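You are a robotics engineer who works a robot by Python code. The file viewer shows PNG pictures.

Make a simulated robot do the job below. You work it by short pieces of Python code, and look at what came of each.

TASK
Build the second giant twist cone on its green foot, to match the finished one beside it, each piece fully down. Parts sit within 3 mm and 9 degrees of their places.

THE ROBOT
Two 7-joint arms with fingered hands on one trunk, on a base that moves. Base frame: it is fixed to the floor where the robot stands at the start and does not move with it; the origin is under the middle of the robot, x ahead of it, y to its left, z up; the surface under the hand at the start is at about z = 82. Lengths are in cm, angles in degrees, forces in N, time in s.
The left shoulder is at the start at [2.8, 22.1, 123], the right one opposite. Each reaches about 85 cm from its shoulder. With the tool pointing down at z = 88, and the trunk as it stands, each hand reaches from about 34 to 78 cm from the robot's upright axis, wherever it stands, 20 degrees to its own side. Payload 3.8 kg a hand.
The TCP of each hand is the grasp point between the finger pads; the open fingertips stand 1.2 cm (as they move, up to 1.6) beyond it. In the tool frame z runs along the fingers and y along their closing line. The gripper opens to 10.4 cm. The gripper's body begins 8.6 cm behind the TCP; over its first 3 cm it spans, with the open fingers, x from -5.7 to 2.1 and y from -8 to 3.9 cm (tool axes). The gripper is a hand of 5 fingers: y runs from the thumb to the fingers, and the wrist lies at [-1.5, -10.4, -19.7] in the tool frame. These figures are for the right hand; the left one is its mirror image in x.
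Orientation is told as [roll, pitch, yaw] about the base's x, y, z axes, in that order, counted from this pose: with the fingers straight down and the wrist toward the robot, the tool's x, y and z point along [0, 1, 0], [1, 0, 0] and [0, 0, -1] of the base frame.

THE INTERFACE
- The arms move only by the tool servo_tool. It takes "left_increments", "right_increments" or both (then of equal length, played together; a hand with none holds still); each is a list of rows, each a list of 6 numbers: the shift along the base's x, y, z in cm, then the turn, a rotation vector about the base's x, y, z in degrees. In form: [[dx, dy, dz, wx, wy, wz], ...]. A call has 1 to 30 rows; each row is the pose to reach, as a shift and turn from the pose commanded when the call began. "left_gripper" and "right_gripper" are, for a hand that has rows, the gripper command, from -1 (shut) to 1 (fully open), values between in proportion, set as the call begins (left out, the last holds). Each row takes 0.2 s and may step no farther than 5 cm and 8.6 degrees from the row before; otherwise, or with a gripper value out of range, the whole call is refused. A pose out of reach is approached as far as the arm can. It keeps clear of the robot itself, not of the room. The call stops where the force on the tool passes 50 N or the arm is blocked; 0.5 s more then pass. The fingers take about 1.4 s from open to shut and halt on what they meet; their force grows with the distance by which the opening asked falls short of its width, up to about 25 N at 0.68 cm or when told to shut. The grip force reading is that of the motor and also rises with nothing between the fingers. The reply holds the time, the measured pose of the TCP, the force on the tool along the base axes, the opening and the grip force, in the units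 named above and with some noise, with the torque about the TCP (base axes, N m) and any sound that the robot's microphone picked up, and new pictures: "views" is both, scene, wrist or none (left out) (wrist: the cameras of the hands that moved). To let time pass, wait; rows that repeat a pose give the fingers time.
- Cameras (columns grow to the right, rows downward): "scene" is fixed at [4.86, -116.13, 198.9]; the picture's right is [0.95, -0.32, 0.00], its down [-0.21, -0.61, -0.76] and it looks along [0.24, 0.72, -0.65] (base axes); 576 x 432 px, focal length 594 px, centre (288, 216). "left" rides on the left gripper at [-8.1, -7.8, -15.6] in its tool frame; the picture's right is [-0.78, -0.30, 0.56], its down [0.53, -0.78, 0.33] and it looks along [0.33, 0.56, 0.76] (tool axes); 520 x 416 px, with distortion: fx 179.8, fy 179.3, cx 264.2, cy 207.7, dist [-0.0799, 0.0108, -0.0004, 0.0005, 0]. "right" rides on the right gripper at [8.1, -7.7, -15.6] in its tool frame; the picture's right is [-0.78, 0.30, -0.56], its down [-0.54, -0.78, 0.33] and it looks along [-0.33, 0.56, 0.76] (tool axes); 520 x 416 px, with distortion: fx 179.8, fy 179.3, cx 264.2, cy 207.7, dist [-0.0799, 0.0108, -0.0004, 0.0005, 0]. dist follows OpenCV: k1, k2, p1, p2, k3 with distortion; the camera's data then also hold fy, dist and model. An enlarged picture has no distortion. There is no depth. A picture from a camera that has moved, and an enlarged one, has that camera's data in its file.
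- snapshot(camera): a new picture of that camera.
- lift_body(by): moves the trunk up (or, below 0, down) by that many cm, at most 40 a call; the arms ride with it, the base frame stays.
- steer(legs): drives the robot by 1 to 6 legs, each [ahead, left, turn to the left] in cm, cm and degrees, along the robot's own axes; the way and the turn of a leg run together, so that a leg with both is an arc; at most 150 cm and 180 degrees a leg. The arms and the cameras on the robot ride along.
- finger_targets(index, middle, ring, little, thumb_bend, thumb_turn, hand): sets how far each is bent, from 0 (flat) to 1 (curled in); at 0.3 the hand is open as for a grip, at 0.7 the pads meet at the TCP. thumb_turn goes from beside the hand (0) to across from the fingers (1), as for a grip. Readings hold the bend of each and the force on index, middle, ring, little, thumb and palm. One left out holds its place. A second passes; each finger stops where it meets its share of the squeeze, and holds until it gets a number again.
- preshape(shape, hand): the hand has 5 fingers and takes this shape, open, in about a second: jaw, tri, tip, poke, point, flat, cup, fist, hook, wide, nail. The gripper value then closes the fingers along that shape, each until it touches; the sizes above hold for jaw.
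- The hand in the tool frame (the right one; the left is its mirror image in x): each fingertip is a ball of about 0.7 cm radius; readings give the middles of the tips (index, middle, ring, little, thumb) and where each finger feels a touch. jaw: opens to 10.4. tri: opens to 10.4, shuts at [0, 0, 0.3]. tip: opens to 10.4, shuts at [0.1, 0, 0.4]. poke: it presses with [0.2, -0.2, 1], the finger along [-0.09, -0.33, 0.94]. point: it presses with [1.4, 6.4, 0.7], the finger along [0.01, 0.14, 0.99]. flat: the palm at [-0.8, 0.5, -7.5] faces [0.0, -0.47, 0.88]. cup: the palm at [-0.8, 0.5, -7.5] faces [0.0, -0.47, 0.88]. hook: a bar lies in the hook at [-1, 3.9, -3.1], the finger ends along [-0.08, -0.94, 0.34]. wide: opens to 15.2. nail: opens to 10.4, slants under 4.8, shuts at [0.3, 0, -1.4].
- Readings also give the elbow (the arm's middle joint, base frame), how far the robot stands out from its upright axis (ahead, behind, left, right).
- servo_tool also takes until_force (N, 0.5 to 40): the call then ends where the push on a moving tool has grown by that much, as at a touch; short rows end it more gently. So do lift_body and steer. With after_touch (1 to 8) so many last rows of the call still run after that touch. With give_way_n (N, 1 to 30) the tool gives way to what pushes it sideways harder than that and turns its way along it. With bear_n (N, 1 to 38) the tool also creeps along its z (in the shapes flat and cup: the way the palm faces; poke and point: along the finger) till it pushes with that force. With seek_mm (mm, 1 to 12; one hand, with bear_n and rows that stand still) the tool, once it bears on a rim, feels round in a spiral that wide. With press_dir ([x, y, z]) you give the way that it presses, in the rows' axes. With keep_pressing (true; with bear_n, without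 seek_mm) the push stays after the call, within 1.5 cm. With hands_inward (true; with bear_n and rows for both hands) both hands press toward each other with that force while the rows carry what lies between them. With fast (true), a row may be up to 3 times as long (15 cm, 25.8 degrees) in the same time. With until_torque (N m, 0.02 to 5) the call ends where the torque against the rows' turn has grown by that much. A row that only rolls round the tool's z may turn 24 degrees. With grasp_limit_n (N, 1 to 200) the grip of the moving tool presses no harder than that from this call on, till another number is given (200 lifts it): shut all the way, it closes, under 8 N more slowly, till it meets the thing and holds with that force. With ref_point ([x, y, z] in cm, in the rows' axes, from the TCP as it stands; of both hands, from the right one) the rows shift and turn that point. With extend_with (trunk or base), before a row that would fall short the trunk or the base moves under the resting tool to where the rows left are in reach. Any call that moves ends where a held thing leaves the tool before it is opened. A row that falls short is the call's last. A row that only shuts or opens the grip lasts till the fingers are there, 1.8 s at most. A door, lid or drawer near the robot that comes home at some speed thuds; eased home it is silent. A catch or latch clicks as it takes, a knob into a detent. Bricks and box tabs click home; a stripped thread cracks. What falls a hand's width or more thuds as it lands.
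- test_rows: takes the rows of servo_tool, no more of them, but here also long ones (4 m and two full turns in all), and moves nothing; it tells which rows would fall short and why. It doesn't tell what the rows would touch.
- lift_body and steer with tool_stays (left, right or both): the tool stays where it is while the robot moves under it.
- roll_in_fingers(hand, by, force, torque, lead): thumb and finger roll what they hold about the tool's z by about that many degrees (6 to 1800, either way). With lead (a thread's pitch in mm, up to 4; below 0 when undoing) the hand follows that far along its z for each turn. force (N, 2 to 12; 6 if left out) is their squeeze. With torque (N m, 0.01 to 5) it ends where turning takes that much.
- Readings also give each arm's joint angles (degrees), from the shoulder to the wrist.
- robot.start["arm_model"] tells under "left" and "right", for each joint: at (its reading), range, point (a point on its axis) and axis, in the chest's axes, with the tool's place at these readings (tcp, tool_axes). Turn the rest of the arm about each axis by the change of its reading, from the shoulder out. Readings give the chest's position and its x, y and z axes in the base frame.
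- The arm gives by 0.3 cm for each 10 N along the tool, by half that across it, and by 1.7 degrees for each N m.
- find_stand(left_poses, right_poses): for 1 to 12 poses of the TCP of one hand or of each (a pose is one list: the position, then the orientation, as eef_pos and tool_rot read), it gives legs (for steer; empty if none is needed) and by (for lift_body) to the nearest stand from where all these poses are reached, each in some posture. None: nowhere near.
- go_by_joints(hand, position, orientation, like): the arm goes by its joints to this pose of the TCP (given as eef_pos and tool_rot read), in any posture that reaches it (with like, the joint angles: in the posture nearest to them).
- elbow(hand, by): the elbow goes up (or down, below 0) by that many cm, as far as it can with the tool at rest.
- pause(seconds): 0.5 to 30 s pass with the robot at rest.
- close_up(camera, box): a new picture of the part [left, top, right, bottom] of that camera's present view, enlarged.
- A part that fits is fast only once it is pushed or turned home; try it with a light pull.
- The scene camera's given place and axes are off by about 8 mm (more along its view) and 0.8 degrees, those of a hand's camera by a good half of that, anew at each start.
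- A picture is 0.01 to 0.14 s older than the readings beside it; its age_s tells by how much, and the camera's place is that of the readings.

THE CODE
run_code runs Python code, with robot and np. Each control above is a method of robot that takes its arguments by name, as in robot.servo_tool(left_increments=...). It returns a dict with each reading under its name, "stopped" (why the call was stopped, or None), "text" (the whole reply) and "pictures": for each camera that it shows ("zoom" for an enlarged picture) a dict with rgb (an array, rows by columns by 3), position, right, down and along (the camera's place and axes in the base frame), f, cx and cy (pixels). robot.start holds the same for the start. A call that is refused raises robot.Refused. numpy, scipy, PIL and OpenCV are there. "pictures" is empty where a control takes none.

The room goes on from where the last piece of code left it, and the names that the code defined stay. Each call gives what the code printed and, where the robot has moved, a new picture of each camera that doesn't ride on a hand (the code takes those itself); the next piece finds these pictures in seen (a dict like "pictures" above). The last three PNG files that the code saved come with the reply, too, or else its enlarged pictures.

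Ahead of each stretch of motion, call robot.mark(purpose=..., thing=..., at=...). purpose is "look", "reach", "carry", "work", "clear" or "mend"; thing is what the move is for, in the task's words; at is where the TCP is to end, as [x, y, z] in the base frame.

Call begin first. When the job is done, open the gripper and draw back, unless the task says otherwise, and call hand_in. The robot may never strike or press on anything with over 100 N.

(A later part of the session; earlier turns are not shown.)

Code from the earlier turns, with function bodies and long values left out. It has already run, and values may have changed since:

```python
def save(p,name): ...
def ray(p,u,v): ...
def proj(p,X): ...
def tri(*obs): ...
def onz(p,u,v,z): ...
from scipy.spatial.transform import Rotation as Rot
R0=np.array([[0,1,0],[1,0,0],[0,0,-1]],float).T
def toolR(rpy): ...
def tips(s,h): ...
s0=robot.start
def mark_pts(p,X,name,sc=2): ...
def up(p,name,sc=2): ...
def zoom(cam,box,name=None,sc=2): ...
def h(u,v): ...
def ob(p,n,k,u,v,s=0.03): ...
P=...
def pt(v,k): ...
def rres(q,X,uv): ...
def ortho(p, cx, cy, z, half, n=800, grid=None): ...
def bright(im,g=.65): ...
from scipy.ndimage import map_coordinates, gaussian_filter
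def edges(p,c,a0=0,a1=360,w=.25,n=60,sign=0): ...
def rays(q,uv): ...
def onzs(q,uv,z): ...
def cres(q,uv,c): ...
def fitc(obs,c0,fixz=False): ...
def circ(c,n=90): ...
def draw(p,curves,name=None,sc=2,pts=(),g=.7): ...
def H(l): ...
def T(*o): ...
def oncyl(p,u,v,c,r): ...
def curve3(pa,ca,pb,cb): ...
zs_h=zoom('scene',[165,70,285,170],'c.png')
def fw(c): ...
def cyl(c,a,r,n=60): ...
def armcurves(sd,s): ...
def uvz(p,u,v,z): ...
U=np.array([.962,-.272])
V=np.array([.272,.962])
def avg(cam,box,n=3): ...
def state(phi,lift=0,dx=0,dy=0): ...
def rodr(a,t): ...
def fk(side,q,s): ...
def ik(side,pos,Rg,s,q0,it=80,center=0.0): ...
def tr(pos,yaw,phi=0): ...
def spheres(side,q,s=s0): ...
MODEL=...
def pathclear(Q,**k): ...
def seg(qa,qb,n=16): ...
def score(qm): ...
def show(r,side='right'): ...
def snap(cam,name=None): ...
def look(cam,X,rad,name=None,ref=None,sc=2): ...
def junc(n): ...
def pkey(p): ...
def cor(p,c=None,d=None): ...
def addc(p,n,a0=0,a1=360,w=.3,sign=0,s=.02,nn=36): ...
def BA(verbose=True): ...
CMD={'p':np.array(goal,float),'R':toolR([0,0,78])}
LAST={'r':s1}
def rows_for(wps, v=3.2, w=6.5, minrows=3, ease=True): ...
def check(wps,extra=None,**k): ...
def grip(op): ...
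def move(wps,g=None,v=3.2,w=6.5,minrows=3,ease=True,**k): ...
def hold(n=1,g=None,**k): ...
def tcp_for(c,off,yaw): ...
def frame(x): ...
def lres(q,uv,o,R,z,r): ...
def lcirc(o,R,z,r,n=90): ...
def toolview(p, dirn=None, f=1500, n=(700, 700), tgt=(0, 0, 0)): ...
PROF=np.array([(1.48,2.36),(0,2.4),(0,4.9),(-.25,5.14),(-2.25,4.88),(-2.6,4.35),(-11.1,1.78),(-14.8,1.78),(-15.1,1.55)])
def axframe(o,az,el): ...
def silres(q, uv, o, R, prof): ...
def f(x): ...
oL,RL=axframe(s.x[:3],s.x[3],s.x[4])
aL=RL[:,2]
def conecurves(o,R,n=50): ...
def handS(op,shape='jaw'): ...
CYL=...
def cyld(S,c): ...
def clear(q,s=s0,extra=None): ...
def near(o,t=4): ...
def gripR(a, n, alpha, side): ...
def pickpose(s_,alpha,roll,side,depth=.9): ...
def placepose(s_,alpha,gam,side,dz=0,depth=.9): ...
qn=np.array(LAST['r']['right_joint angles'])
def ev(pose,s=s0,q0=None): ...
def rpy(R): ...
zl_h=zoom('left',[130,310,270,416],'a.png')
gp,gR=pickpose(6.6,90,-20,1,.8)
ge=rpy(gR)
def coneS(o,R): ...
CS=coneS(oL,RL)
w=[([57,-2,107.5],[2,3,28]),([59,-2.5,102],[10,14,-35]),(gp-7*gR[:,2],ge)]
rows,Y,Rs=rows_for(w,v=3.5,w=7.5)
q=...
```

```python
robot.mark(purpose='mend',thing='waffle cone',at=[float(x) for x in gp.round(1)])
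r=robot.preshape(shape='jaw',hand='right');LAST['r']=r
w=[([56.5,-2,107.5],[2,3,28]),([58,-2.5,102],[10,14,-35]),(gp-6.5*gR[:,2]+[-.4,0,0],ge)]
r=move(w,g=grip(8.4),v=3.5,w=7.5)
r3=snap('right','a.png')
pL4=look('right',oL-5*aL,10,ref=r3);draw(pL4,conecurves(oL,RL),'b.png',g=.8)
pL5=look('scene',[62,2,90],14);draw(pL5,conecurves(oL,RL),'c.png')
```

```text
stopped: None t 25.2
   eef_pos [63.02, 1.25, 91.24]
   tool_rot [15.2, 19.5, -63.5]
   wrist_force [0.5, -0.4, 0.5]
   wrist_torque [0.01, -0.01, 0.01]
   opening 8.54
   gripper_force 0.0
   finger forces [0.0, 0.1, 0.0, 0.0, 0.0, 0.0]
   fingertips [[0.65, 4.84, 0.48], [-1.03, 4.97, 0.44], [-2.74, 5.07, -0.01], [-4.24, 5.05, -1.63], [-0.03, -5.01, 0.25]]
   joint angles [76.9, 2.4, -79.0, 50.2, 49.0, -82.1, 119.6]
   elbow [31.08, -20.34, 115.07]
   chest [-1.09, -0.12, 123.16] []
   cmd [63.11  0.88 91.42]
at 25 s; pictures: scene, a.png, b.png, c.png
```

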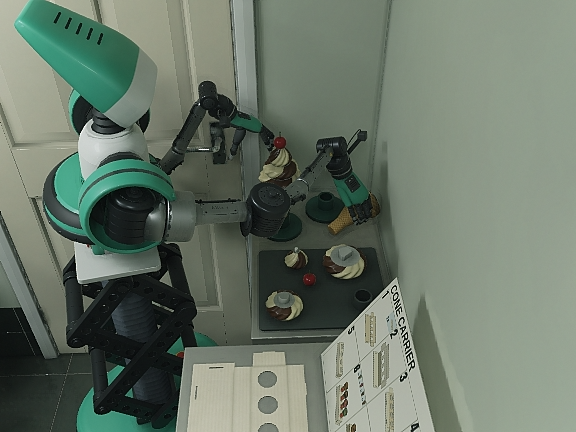

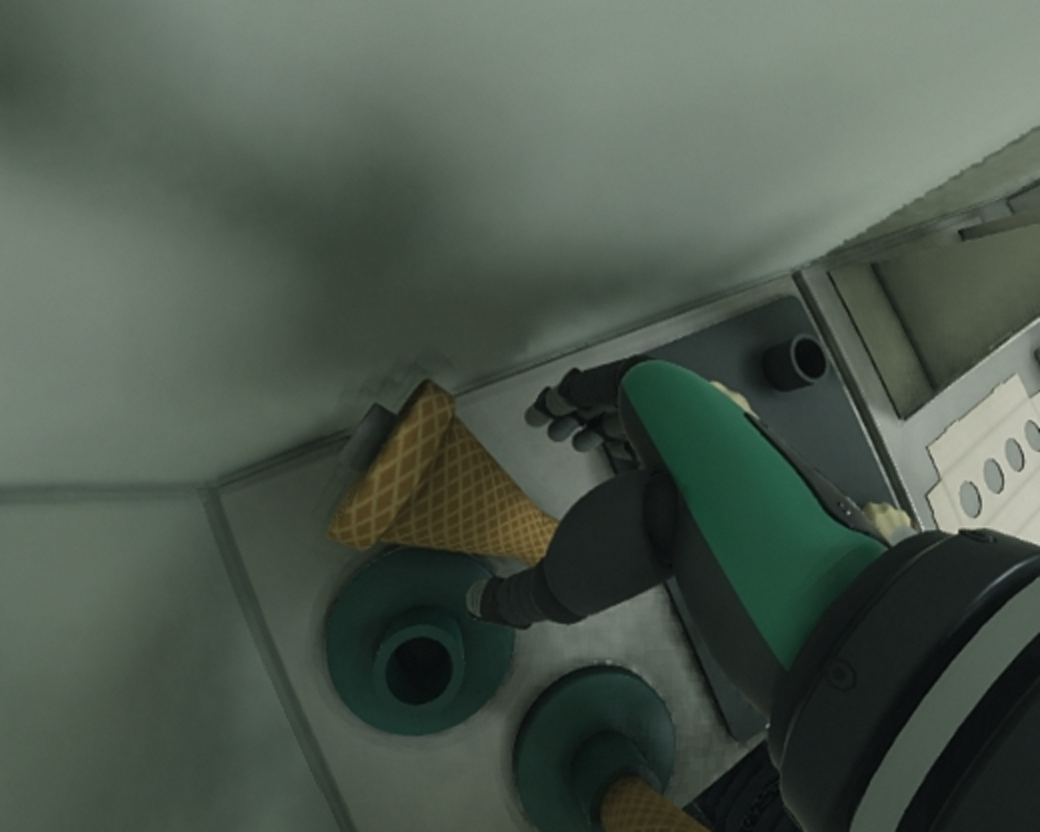

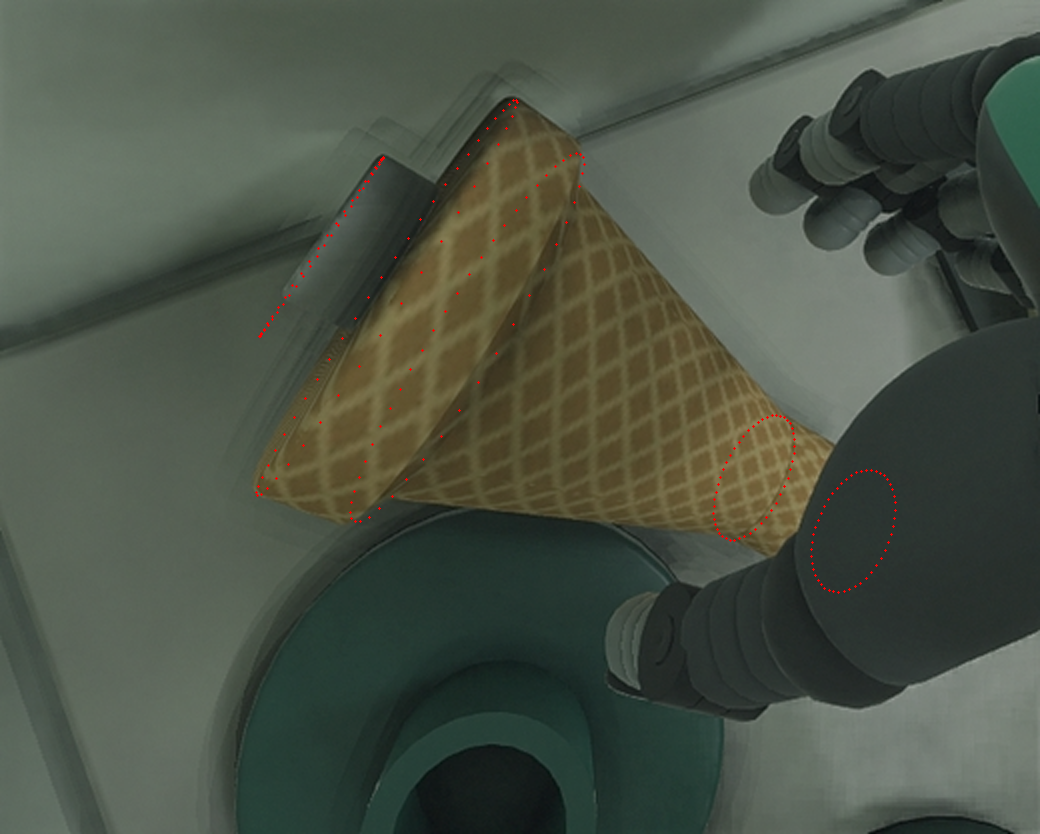

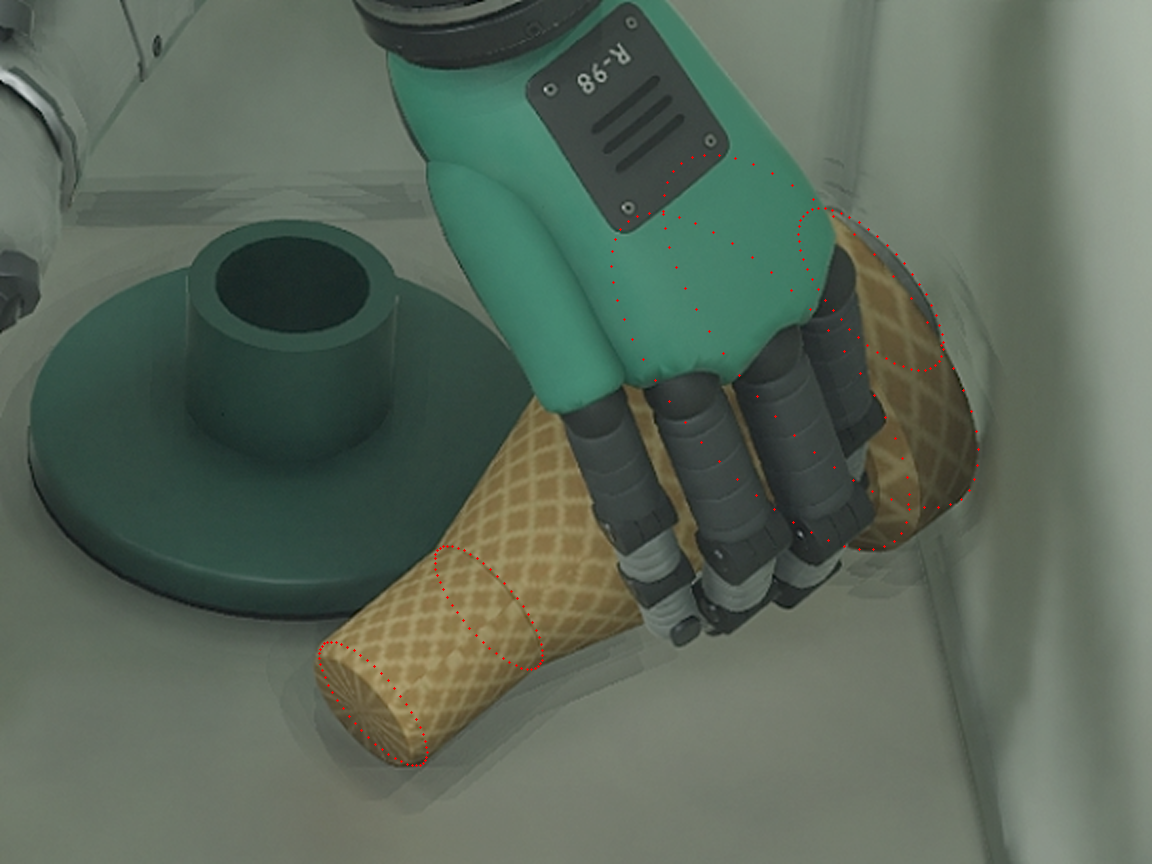

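```python
def sync():
    r=LAST['r'];CMD['p']=np.array(r['right_eef_pos']);CMD['R']=toolR(r['right_tool_rot'])
sync()
r=move([(gp-3.2*gR[:,2],ge),(gp,ge)],until_force=5,v=2)
if r['stopped'] is None:
    r=hold(1,g=-1,grasp_limit_n=14)
pL4=look('right',oL-5*aL,10);draw(pL4,conecurves(oL,RL),'b.png',g=.8)
pL5=look('scene',[62,2,88],12);draw(pL5,conecurves(oL,RL),'c.png')
```

```text
stopped: None t 28.2
   eef_pos [64.08, 3.35, 85.72]
   tool_rot [15.2, 19.5, -63.5]
   wrist_force [0.0, 0.3, 0.6]
   wrist_torque [0.02, 0.0, 0.05]
   opening 8.54
   gripper_force 0.0
   finger forces [0.0, 0.1, 0.0, 0.0, 0.0, 0.0]
   fingertips [[0.65, 4.84, 0.48], [-1.03, 4.97, 0.44], [-2.74, 5.07, -0.01], [-4.24, 5.05, -1.63], [-0.03, -5.01, 0.25]]
   joint angles [74.2, -11.8, -79.2, 24.8, 47.1, -70.9, 113.3]
   elbow [29.32, -13.35, 114.12]
   chest [-1.08, -0.15, 123.16] []
   cmd [64.13  3.51 85.5 ]
stopped: None t 30.0
   eef_pos [64.08, 3.36, 85.69]
   tool_rot [15.2, 19.5, -63.5]
   wrist_force [0.3, -0.1, 0.3]
   wrist_torque [0.0, 0.01, 0.0]
   opening 5.69
   gripper_force 14.0
   finger forces [2.4, 1.8, 0.0, 0.1, 4.1, 0.0]
   fingertips [[0.53, 3.56, 0.4], [-1.13, 3.15, 0.38], [-2.83, 2.87, 0.04], [-4.22, 3.09, -1.18], [-0.05, -3.91, 0.31]]
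   joint angles [74.2, -11.9, -79.2, 24.6, 47.1, -70.8, 113.3]
   elbow [29.32, -13.35, 114.12]
   chest [-1.08, -0.14, 123.16] ['right_touch: [[0.68, 3.02, 0.33], [-0.87, 2.52, 0.27], -, -, [0.19, -3.3, 0.21]]']
at 30 s; pictures: scene, b.png, c.png
```

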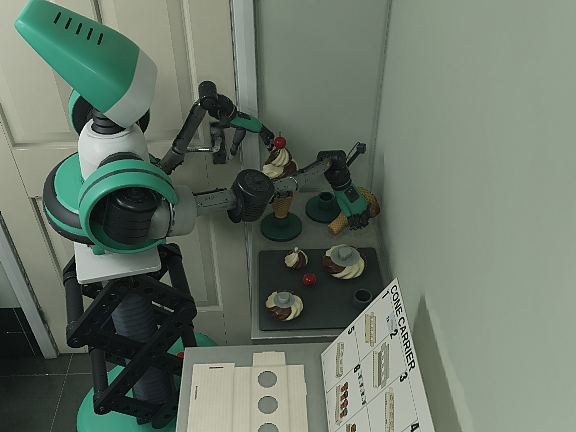

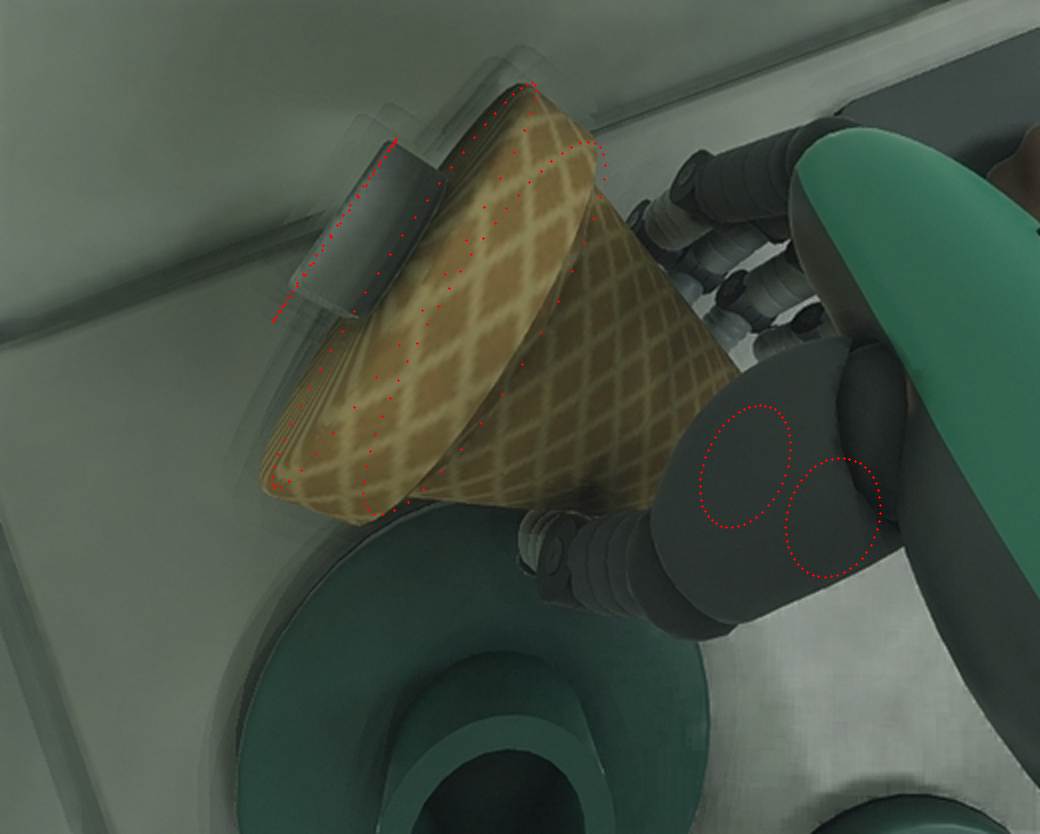

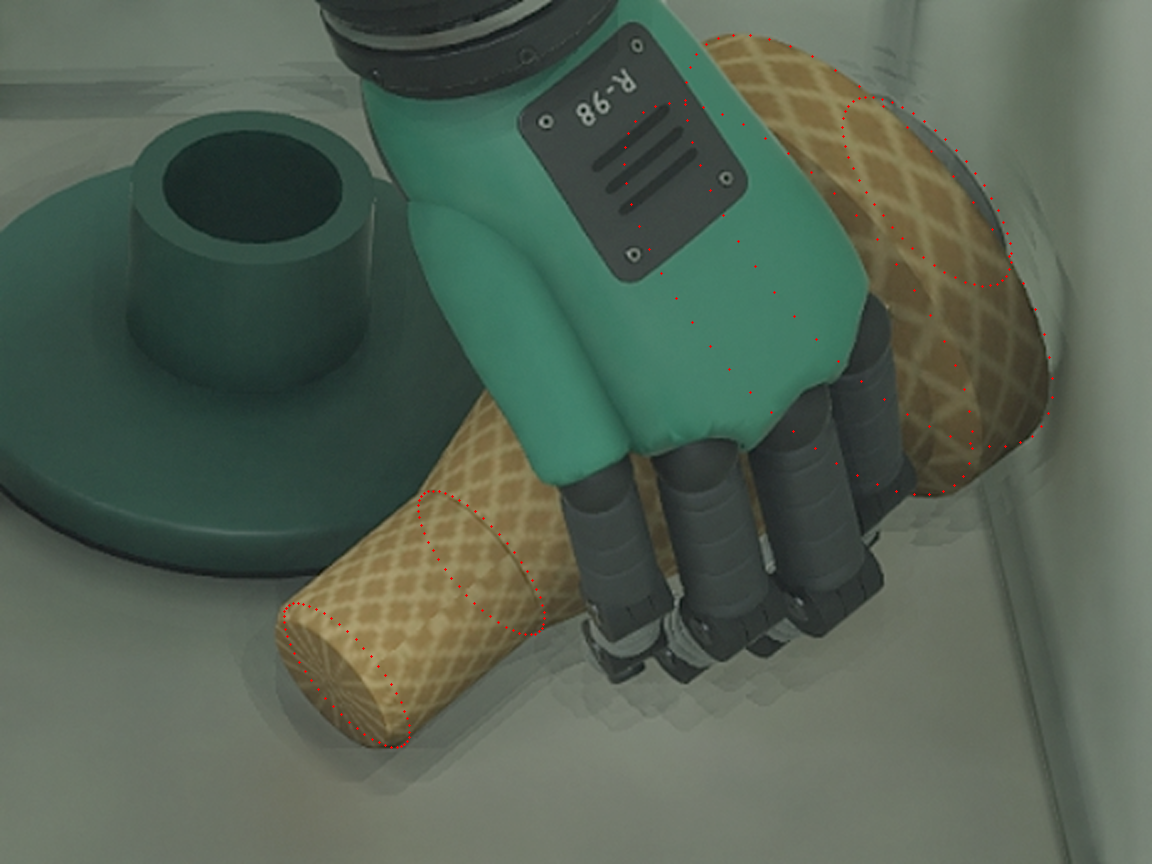

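```python
r=robot.pause(seconds=1.0);LAST['r']=r;show(r)
```

```text
stopped: None t 31.0
   eef_pos [64.08, 3.37, 85.69]
   tool_rot [15.2, 19.5, -63.5]
   wrist_force [-0.2, 0.2, 0.6]
   wrist_torque [-0.03, -0.01, 0.0]
   opening 5.33
   gripper_force 14.3
   finger forces [7.2, 5.3, 0.5, 0.0, 12.5, 0.1]
   fingertips [[0.53, 3.56, 0.4], [-1.01, 3.16, 0.4], [-2.83, 2.83, 0.05], [-4.23, 2.83, -1.25], [0.01, -3.67, 0.32]]
   joint angles [74.2, -11.9, -79.2, 24.6, 47.1, -70.8, 113.3]
   elbow [29.48, -13.26, 114.28]
   chest [-1.08, -0.14, 123.16] ['right_touch: [[0.66, 3.09, 0.31], [-0.97, 2.61, 0.31], [-2.63, 2.18, -0.13], -, [0.08, -3.25, 0.3]]']
at 31 s; pictures: scene
```

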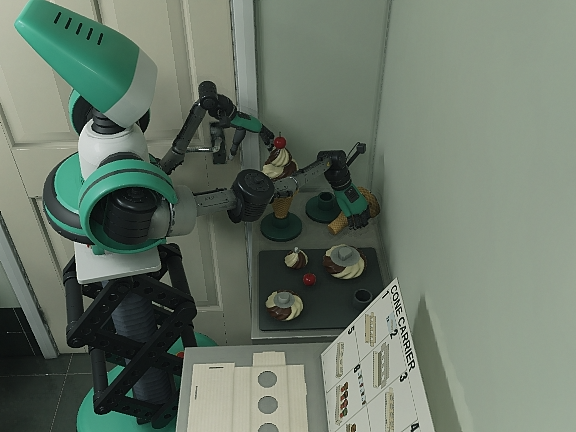

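```python
sync();r=LAST['r']
Rg=toolR(r['right_tool_rot']);oT=Rg.T@(oL-r['right_eef_pos']);RT=Rg.T@RL;print(oT.round(2),RT[:,2].round(3))
HS,HN=handS(6,'jaw')
def heldclear(p,R):
    o=p+R@oT;Rc=R@RT;W=np.vstack(conecurves(o,Rc,24)+[lcirc(o,Rc,-7,3,16)]);S=np.c_[W,np.zeros(len(W))]
    d={'front':(68.9-W[:,:2]@U).min(),'leftwall':(36.3-W[:,:2]@V).min(),'table':W[:,2].min()-82.1,'model':(np.linalg.norm(W[:,None]-MODEL[None,:,:3],axis=2)-MODEL[None,:,3]).min()}
    for n,cs in CYL.items(): d[n]=np.min([cyld(S,c) for c in cs])
    return {k:round(float(v),1) for k,v in d.items() if v<3.5}
def walk(w,step=3,**k):
    rows,Y,Rs=rows_for(w,**k);q=np.array(LAST['r']['right_joint angles'])
    print(len(rows),robot.test_rows(right_increments=rows[-30:] if len(rows)<=30 else rows[::-1][::2][::-1])['text'].split('\n')[0])
    for i,(y,R) in enumerate(zip(Y,Rs)):
        q,e,m,pts=ik('right',y[:3],R,s0,q)
        if i%step==0 or i==len(Y)-1: print(y.round(0),q.round(0),pts[3].round(0),near(clear(q),3.5),'held',heldclear(y[:3],R))
w=[(gp+[-2.2,-1.0,3.5],ge),([59.5,0,94.5],[40,13,-42]),([58.6,3.5,97.8],[75,3,-12]),([58.8,11.7,97.2],[90,0,0])]
walk(w,v=2.2,w=6)
wp=w+[([58.8,11.7,93.5],[90,0,0])];rows,Y,Rs=rows_for(wp,v=4,w=8);print(robot.test_rows(right_increments=rows)['text'])
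```

```text
[ 6.64 -0.05 -0.19] [ 1.    -0.002 -0.003]
Traceback (most recent call last):
  File "code51", line 16, in <module>
    walk(w,v=2.2,w=6)
    ~~~~^^^^^^^^^^^^^
TypeError: walk() got multiple values for argument 'w'
at 31 s; pictures: none, as the robot has not moved
```

```python
def walk(wps,step=3,**k):
    rows,Y,Rs=rows_for(wps,**k);q=np.array(LAST['r']['right_joint angles'])
    print(len(rows),robot.test_rows(right_increments=rows[-30:] if len(rows)<=30 else rows[::-1][::2][::-1])['text'].split('\n')[0])
    for i,(y,R) in enumerate(zip(Y,Rs)):
        q,e,m,pts=ik('right',y[:3],R,s0,q)
        if i%step==0 or i==len(Y)-1: print(y.round(0),q.round(0),pts[3].round(0),near(clear(q),3.5),'held',heldclear(y[:3],R))
walk(w,v=2.2,w=6)
wp=w+[([58.8,11.7,93.5],[90,0,0])];walk(wp,step=100,v=4,w=8)
```

```text
24 every row is in reach
[ 63.   3.  87.  15.  19. -63.] [ 74.  -6. -79.  36.  47. -75. 117.] [ 30. -16. 114.] {'front': (3.4, 'pip'), 'table': (1.8, 'ring'), 'foot': (2.6, 'tip')} held {'front': 0.6, 'table': 0.9, 'foot': 2.0}
[ 62.   2.  90.  16.  19. -63.] [ 74.   3. -79.  54.  47. -82. 123.] [ 31. -21. 114.] {} held {'front': 2.1}
[ 60.   1.  92.  25.  17. -55.] [ 73.  16. -80.  77.  41. -80. 128.] [ 30. -27. 113.] {'model': (3.2, 'j6')} held {'front': 3.1}
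[ 59.   0.  95.  41.  13. -41.] [ 70.  29. -81.  94.  31. -66. 132.] [ 28. -34. 112.] {} held {}
[ 59.   1.  96.  54.   9. -30.] [ 65.  37. -80. 100.  20. -49. 135.] [ 25. -37. 111.] {} held {}
[ 59.   2.  98.  67.   5. -19.] [ 59.  39. -77.  98.   9. -28. 139.] [ 23. -38. 109.] {} held {}
[ 59.   4.  98.  78.   2. -10.] [ 51.  35. -70.  89.  -0.  -8. 142.] [ 22. -37. 106.] {} held {}
[59.  9. 97. 86.  1. -3.] [ 47.  24. -64.  77.  -3.   6. 140.] [ 23. -32. 104.] {} held {'foot': 2.2}
[59. 12. 97. 90. -0. -0.] [ 46.  17. -63.  68.  -4.  13. 139.] [ 23. -28. 103.] {} held {'foot': 1.9}
19 every row is in reach
[ 63.   3.  87.  15.  19. -63.] [ 74.  -3. -79.  42.  47. -77. 119.] [ 30. -18. 114.] {'table': (2.6, 'ring'), 'foot': (2.8, 'tip')} held {'front': 1.0, 'table': 1.7, 'foot': 2.5}
[59. 12. 94. 90.  0.  0.] [ 44.  13. -60.  60.  -6.  19. 136.] [ 23. -26. 102.] {'B': (2.7, 'j6'), 'C': (1.0, 'j6'), 'foot': (1.7, 'ring')} held {'table': 3.2, 'foot': -0.8}
at 31 s; pictures: scene
```

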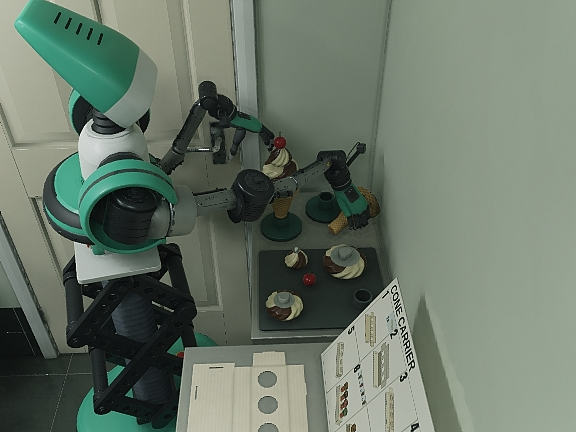

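```python
robot.mark(purpose='mend',thing='waffle cone',at=[58.8,11.7,93.8])
r=move([(gp+[-2.4,-1.1,3.6],ge)],v=1.0)
def heldpose(r=None):
    r=r or LAST['r'];R=toolR(r['right_tool_rot']);return np.array(r['right_eef_pos'])+R@oT,R@RT
o,R=heldpose()
pL4=look('right',o-5*R[:,2],10);draw(pL4,conecurves(o,R),'b.png',g=.8)
pL5=look('scene',o-7*R[:,2],11);draw(pL5,conecurves(o,R),'c.png')
```

```text
stopped: None t 32.7
   eef_pos [61.91, 2.2, 88.87]
   tool_rot [15.7, 18.8, -63.4]
   wrist_force [-0.7, -0.5, -0.9]
   wrist_torque [0.0, 0.02, 0.0]
   opening 5.32
   gripper_force 13.7
   finger forces [7.4, 5.3, 0.2, 0.0, 12.3, 0.1]
   fingertips [[0.53, 3.56, 0.4], [-1.01, 3.16, 0.4], [-2.83, 2.83, 0.05], [-4.23, 2.83, -1.25], [0.01, -3.67, 0.32]]
   joint angles [75.7, 2.1, -82.2, 52.0, 48.8, -80.7, 123.5]
   elbow [30.7, -20.08, 114.07]
   chest [-1.09, -0.03, 122.97] ['right_touch: [[0.74, 3.12, 0.32], [-1.03, 2.59, 0.25], [-2.62, 2.19, -0.1], -, [0.06, -3.38, 0.33]]']
   cmd [61.73  2.41 89.1 ]
at 33 s; pictures: scene, b.png, c.png
```

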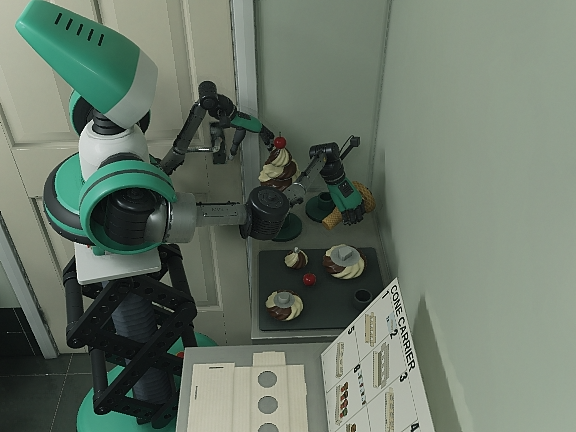

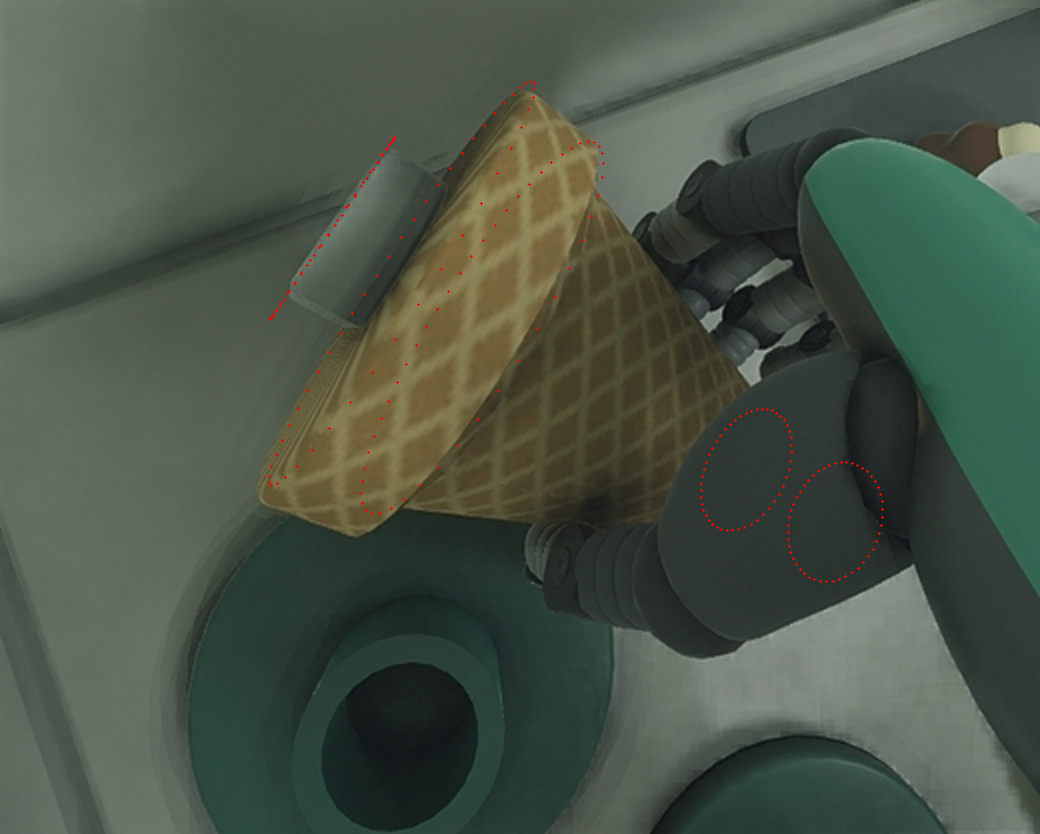

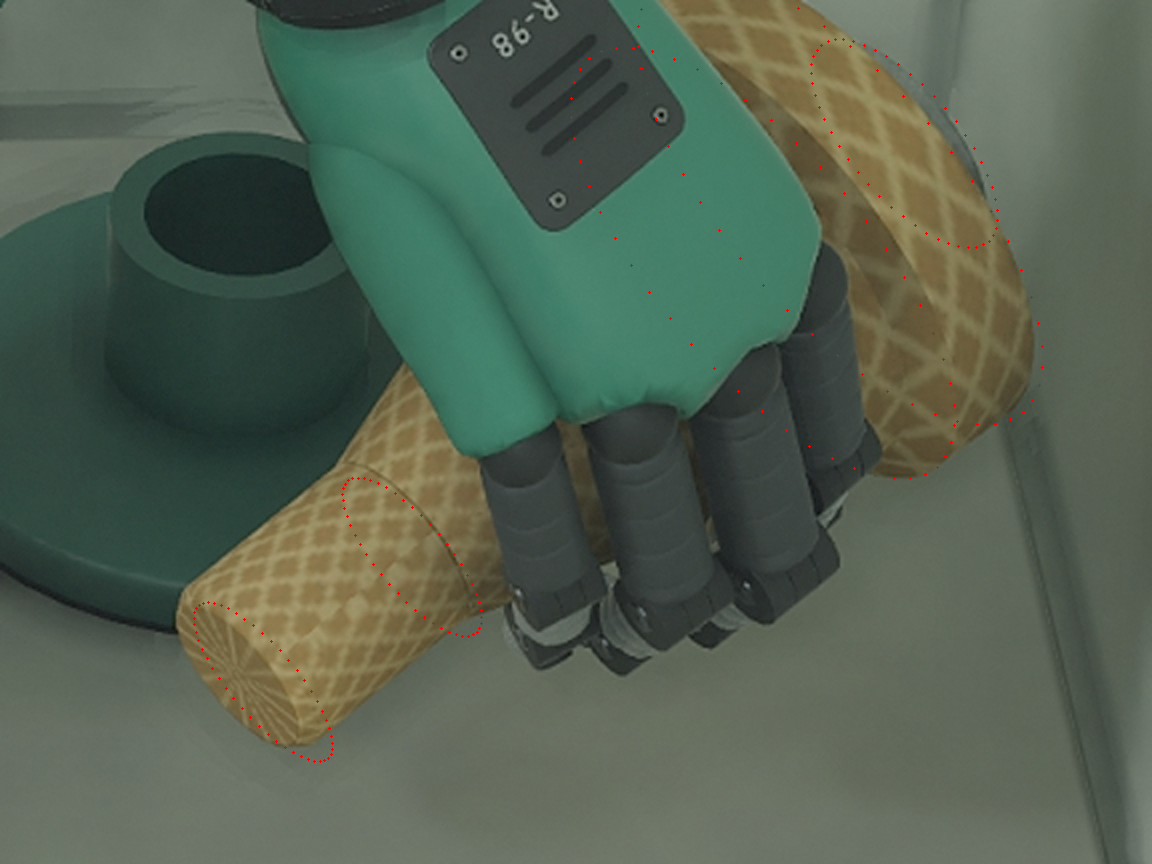

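```python
w=[([60,0,94.5],[38,13,-43]),([59,3,97.8],[75,3,-12]),([59.0,11.5,97.0],[90,0,1])]
r=move(w,v=2.0,w=5.5)
o,R=heldpose()
r4=snap('right','a.png')
pL4=look('right',o-7*R[:,2],11,ref=r4);draw(pL4,conecurves(o,R)+[circ(P['hole'])],'b.png',g=.8)
pL5=look('scene',o-9*R[:,2],14);draw(pL5,conecurves(o,R)+[circ(P['hole'])],'c.png')
```

```text
stopped: None t 38.1
   eef_pos [59.27, 11.54, 96.97]
   tool_rot [90.4, -0.3, 0.7]
   wrist_force [0.1, -0.2, -1.0]
   wrist_torque [0.01, 0.05, 0.0]
   opening 5.25
   gripper_force 13.9
   finger forces [7.3, 5.1, 0.4, 0.0, 12.8, 0.1]
   fingertips [[0.43, 3.49, 0.45], [-1.01, 3.16, 0.4], [-2.79, 2.8, 0.1], [-4.23, 2.83, -1.25], [0.01, -3.67, 0.32]]
   joint angles [47.5, 16.8, -63.3, 65.1, -2.4, 16.1, 137.6]
   elbow [23.6, -27.97, 103.14]
   chest [-1.11, -0.06, 123.02] ['right_touch: [[0.63, 3.11, 0.28], [-1.01, 2.6, 0.42], [-2.6, 2.25, -0.05], -, [0.2, -3.17, 0.21]]']
   cmd [59.  11.5 97. ]
at 38 s; pictures: scene, a.png, b.png, c.png
```

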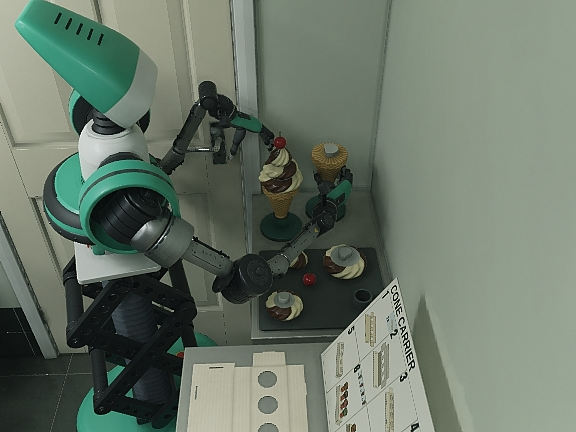

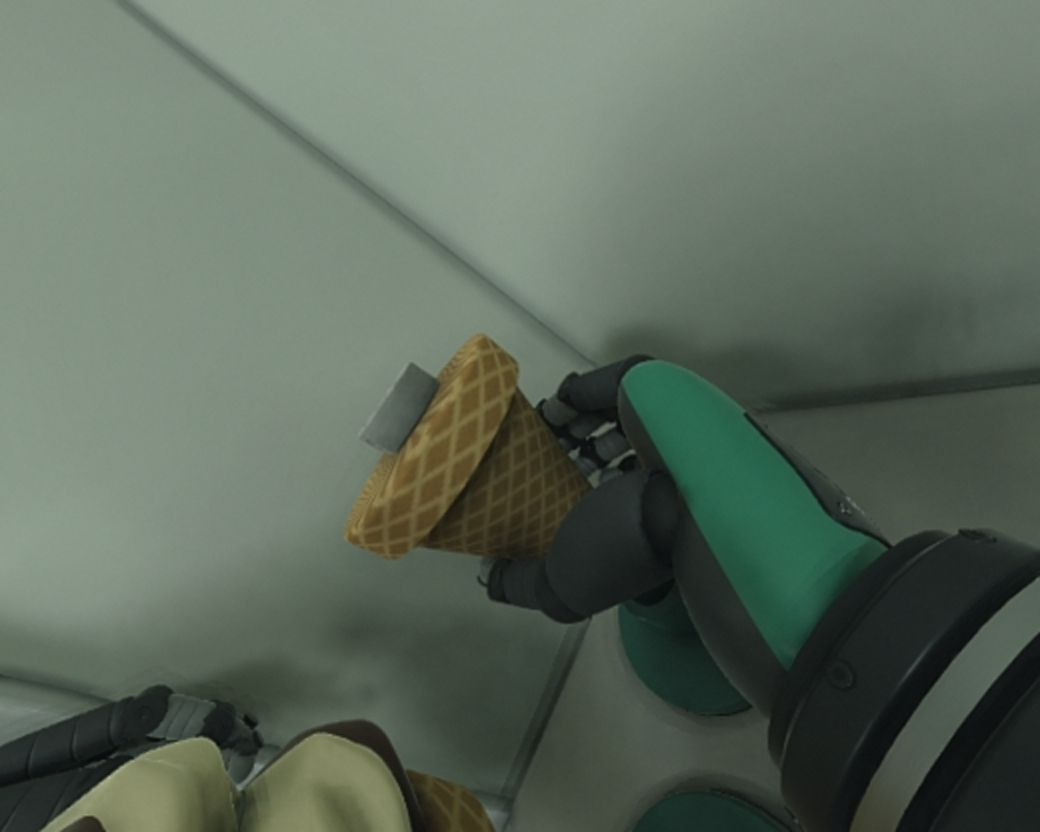

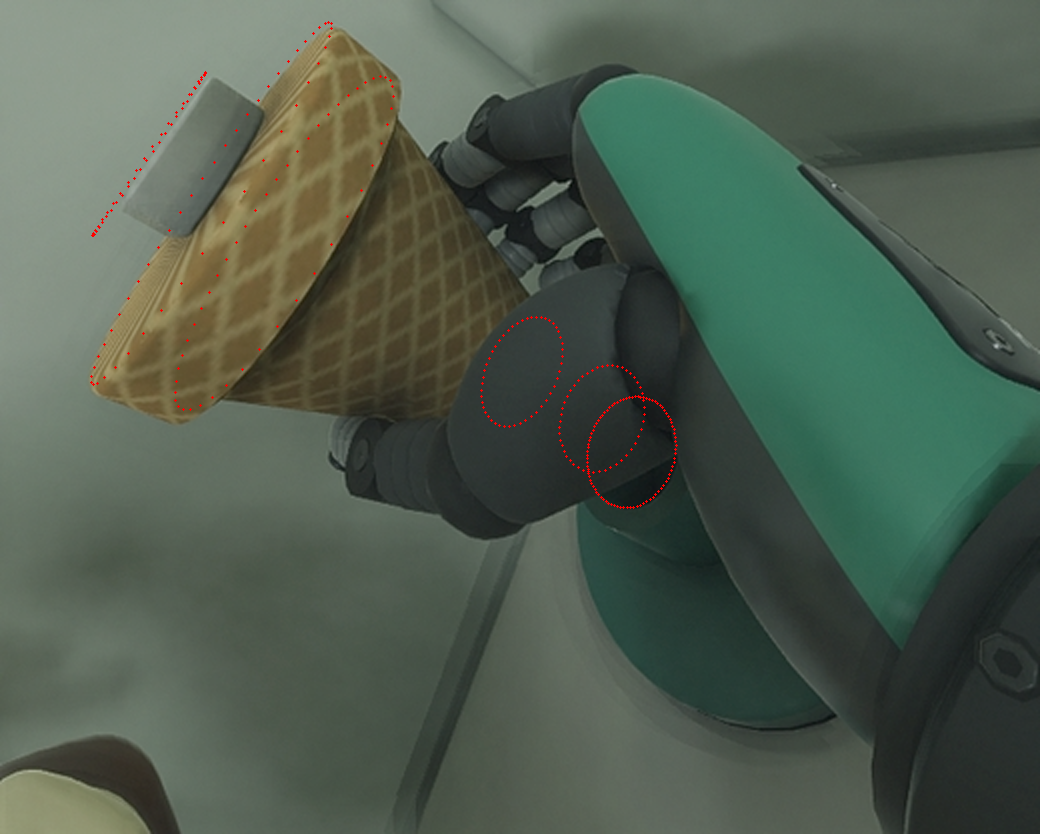

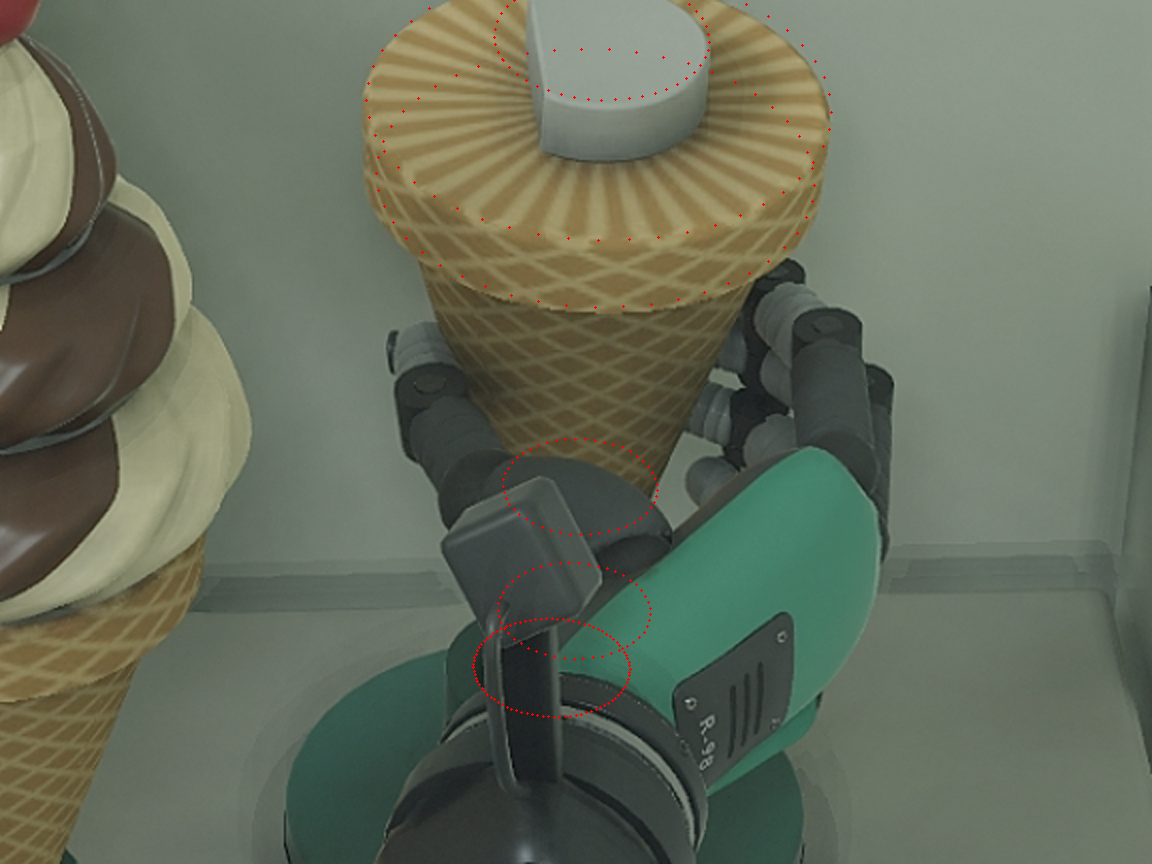

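```python
def orange(p):
    im=gaussian_filter(p['rgb'].astype(float),(.7,.7,0));return (im[...,0]-im[...,2])/(im.sum(2)/3+15)
def silpts(p,o,R,segs,n=14,w=9):
    # outline points near the predicted outline, on the given profile stretches: (z0,z1,side)
    q=cor(p);O=orange(p);c=(q['position']-o)@R;out=[];cc=proj(q,o-5*R[:,2])[0]
    for z0,z1,sd in segs:
        for z in np.linspace(z0,z1,n):
            r=np.interp(-z,-PROF[3:,0],PROF[3:,1]);sl=(np.interp(-z-.01,-PROF[3:,0],PROF[3:,1])-r)/.01
            k=(r+sl*(c[2]-z))/np.hypot(c[0],c[1])
            if abs(k)>=1: continue
            a=np.arctan2(c[1],c[0])+sd*np.arccos(k);X=o+R@[r*np.cos(a),r*np.sin(a),z];N=R@[np.cos(a),np.sin(a),-sl]
            u0=proj(q,X)[0];d=proj(q,X+.01*N)[0]-u0;d/=np.linalg.norm(d);t=np.linspace(-w,w,73)
            pr=map_coordinates(O,[u0[1]+t*d[1],u0[0]+t*d[0]],order=1,mode='nearest');hi=np.median(pr[:8]);lo=np.median(pr[-8:])
            if hi-lo<.2: continue
            i=np.nonzero(pr>lo+.5*(min(hi,.55)-lo))[0]
            if len(i) and 0<i[-1]<72: out.append(u0+t[i[-1]]*d)
    return np.array(out)
def arcpts(p,o,R,z,r,a0,a1,n=14,w=9):
    q=cor(p);O=orange(p);c=(q['position']-o)@R;out=[]
    for a in np.arctan2(c[1],c[0])+np.radians(np.linspace(a0,a1,n)):
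        X=o+R@[r*np.cos(a),r*np.sin(a),z];Tg=R@[-np.sin(a),np.cos(a),0];u0=proj(q,X)[0];d=proj(q,X+.01*Tg)[0]-u0;d=np.array([d[1],-d[0]])/np.linalg.norm(d)
        if d@(u0-proj(q,o+R[:,2]*z)[0])<0: d=-d
        t=np.linspace(-w,w,73);pr=map_coordinates(O,[u0[1]+t*d[1],u0[0]+t*d[0]],order=1,mode='nearest');hi=np.median(pr[:8]);lo=np.median(pr[-8:])
        if hi-lo<.2: continue
        i=np.nonzero(pr>lo+.5*(min(hi,.55)-lo))[0]
        if len(i) and 0<i[-1]<72: out.append(u0+t[i[-1]]*d)
    return np.array(out).reshape(-1,2)
r4s=LAST['r'];o,R=heldpose()
pU1=look('right',o-4*R[:,2],8,ref=r4);pU2=look('scene',o-3*R[:,2],10)
draw(pU1,[],'a.png',g=.8);draw(pU2,[],'b.png',g=.8);snap('left','c.png')
```

```text
at 38 s; pictures: a.png, b.png, c.png
```

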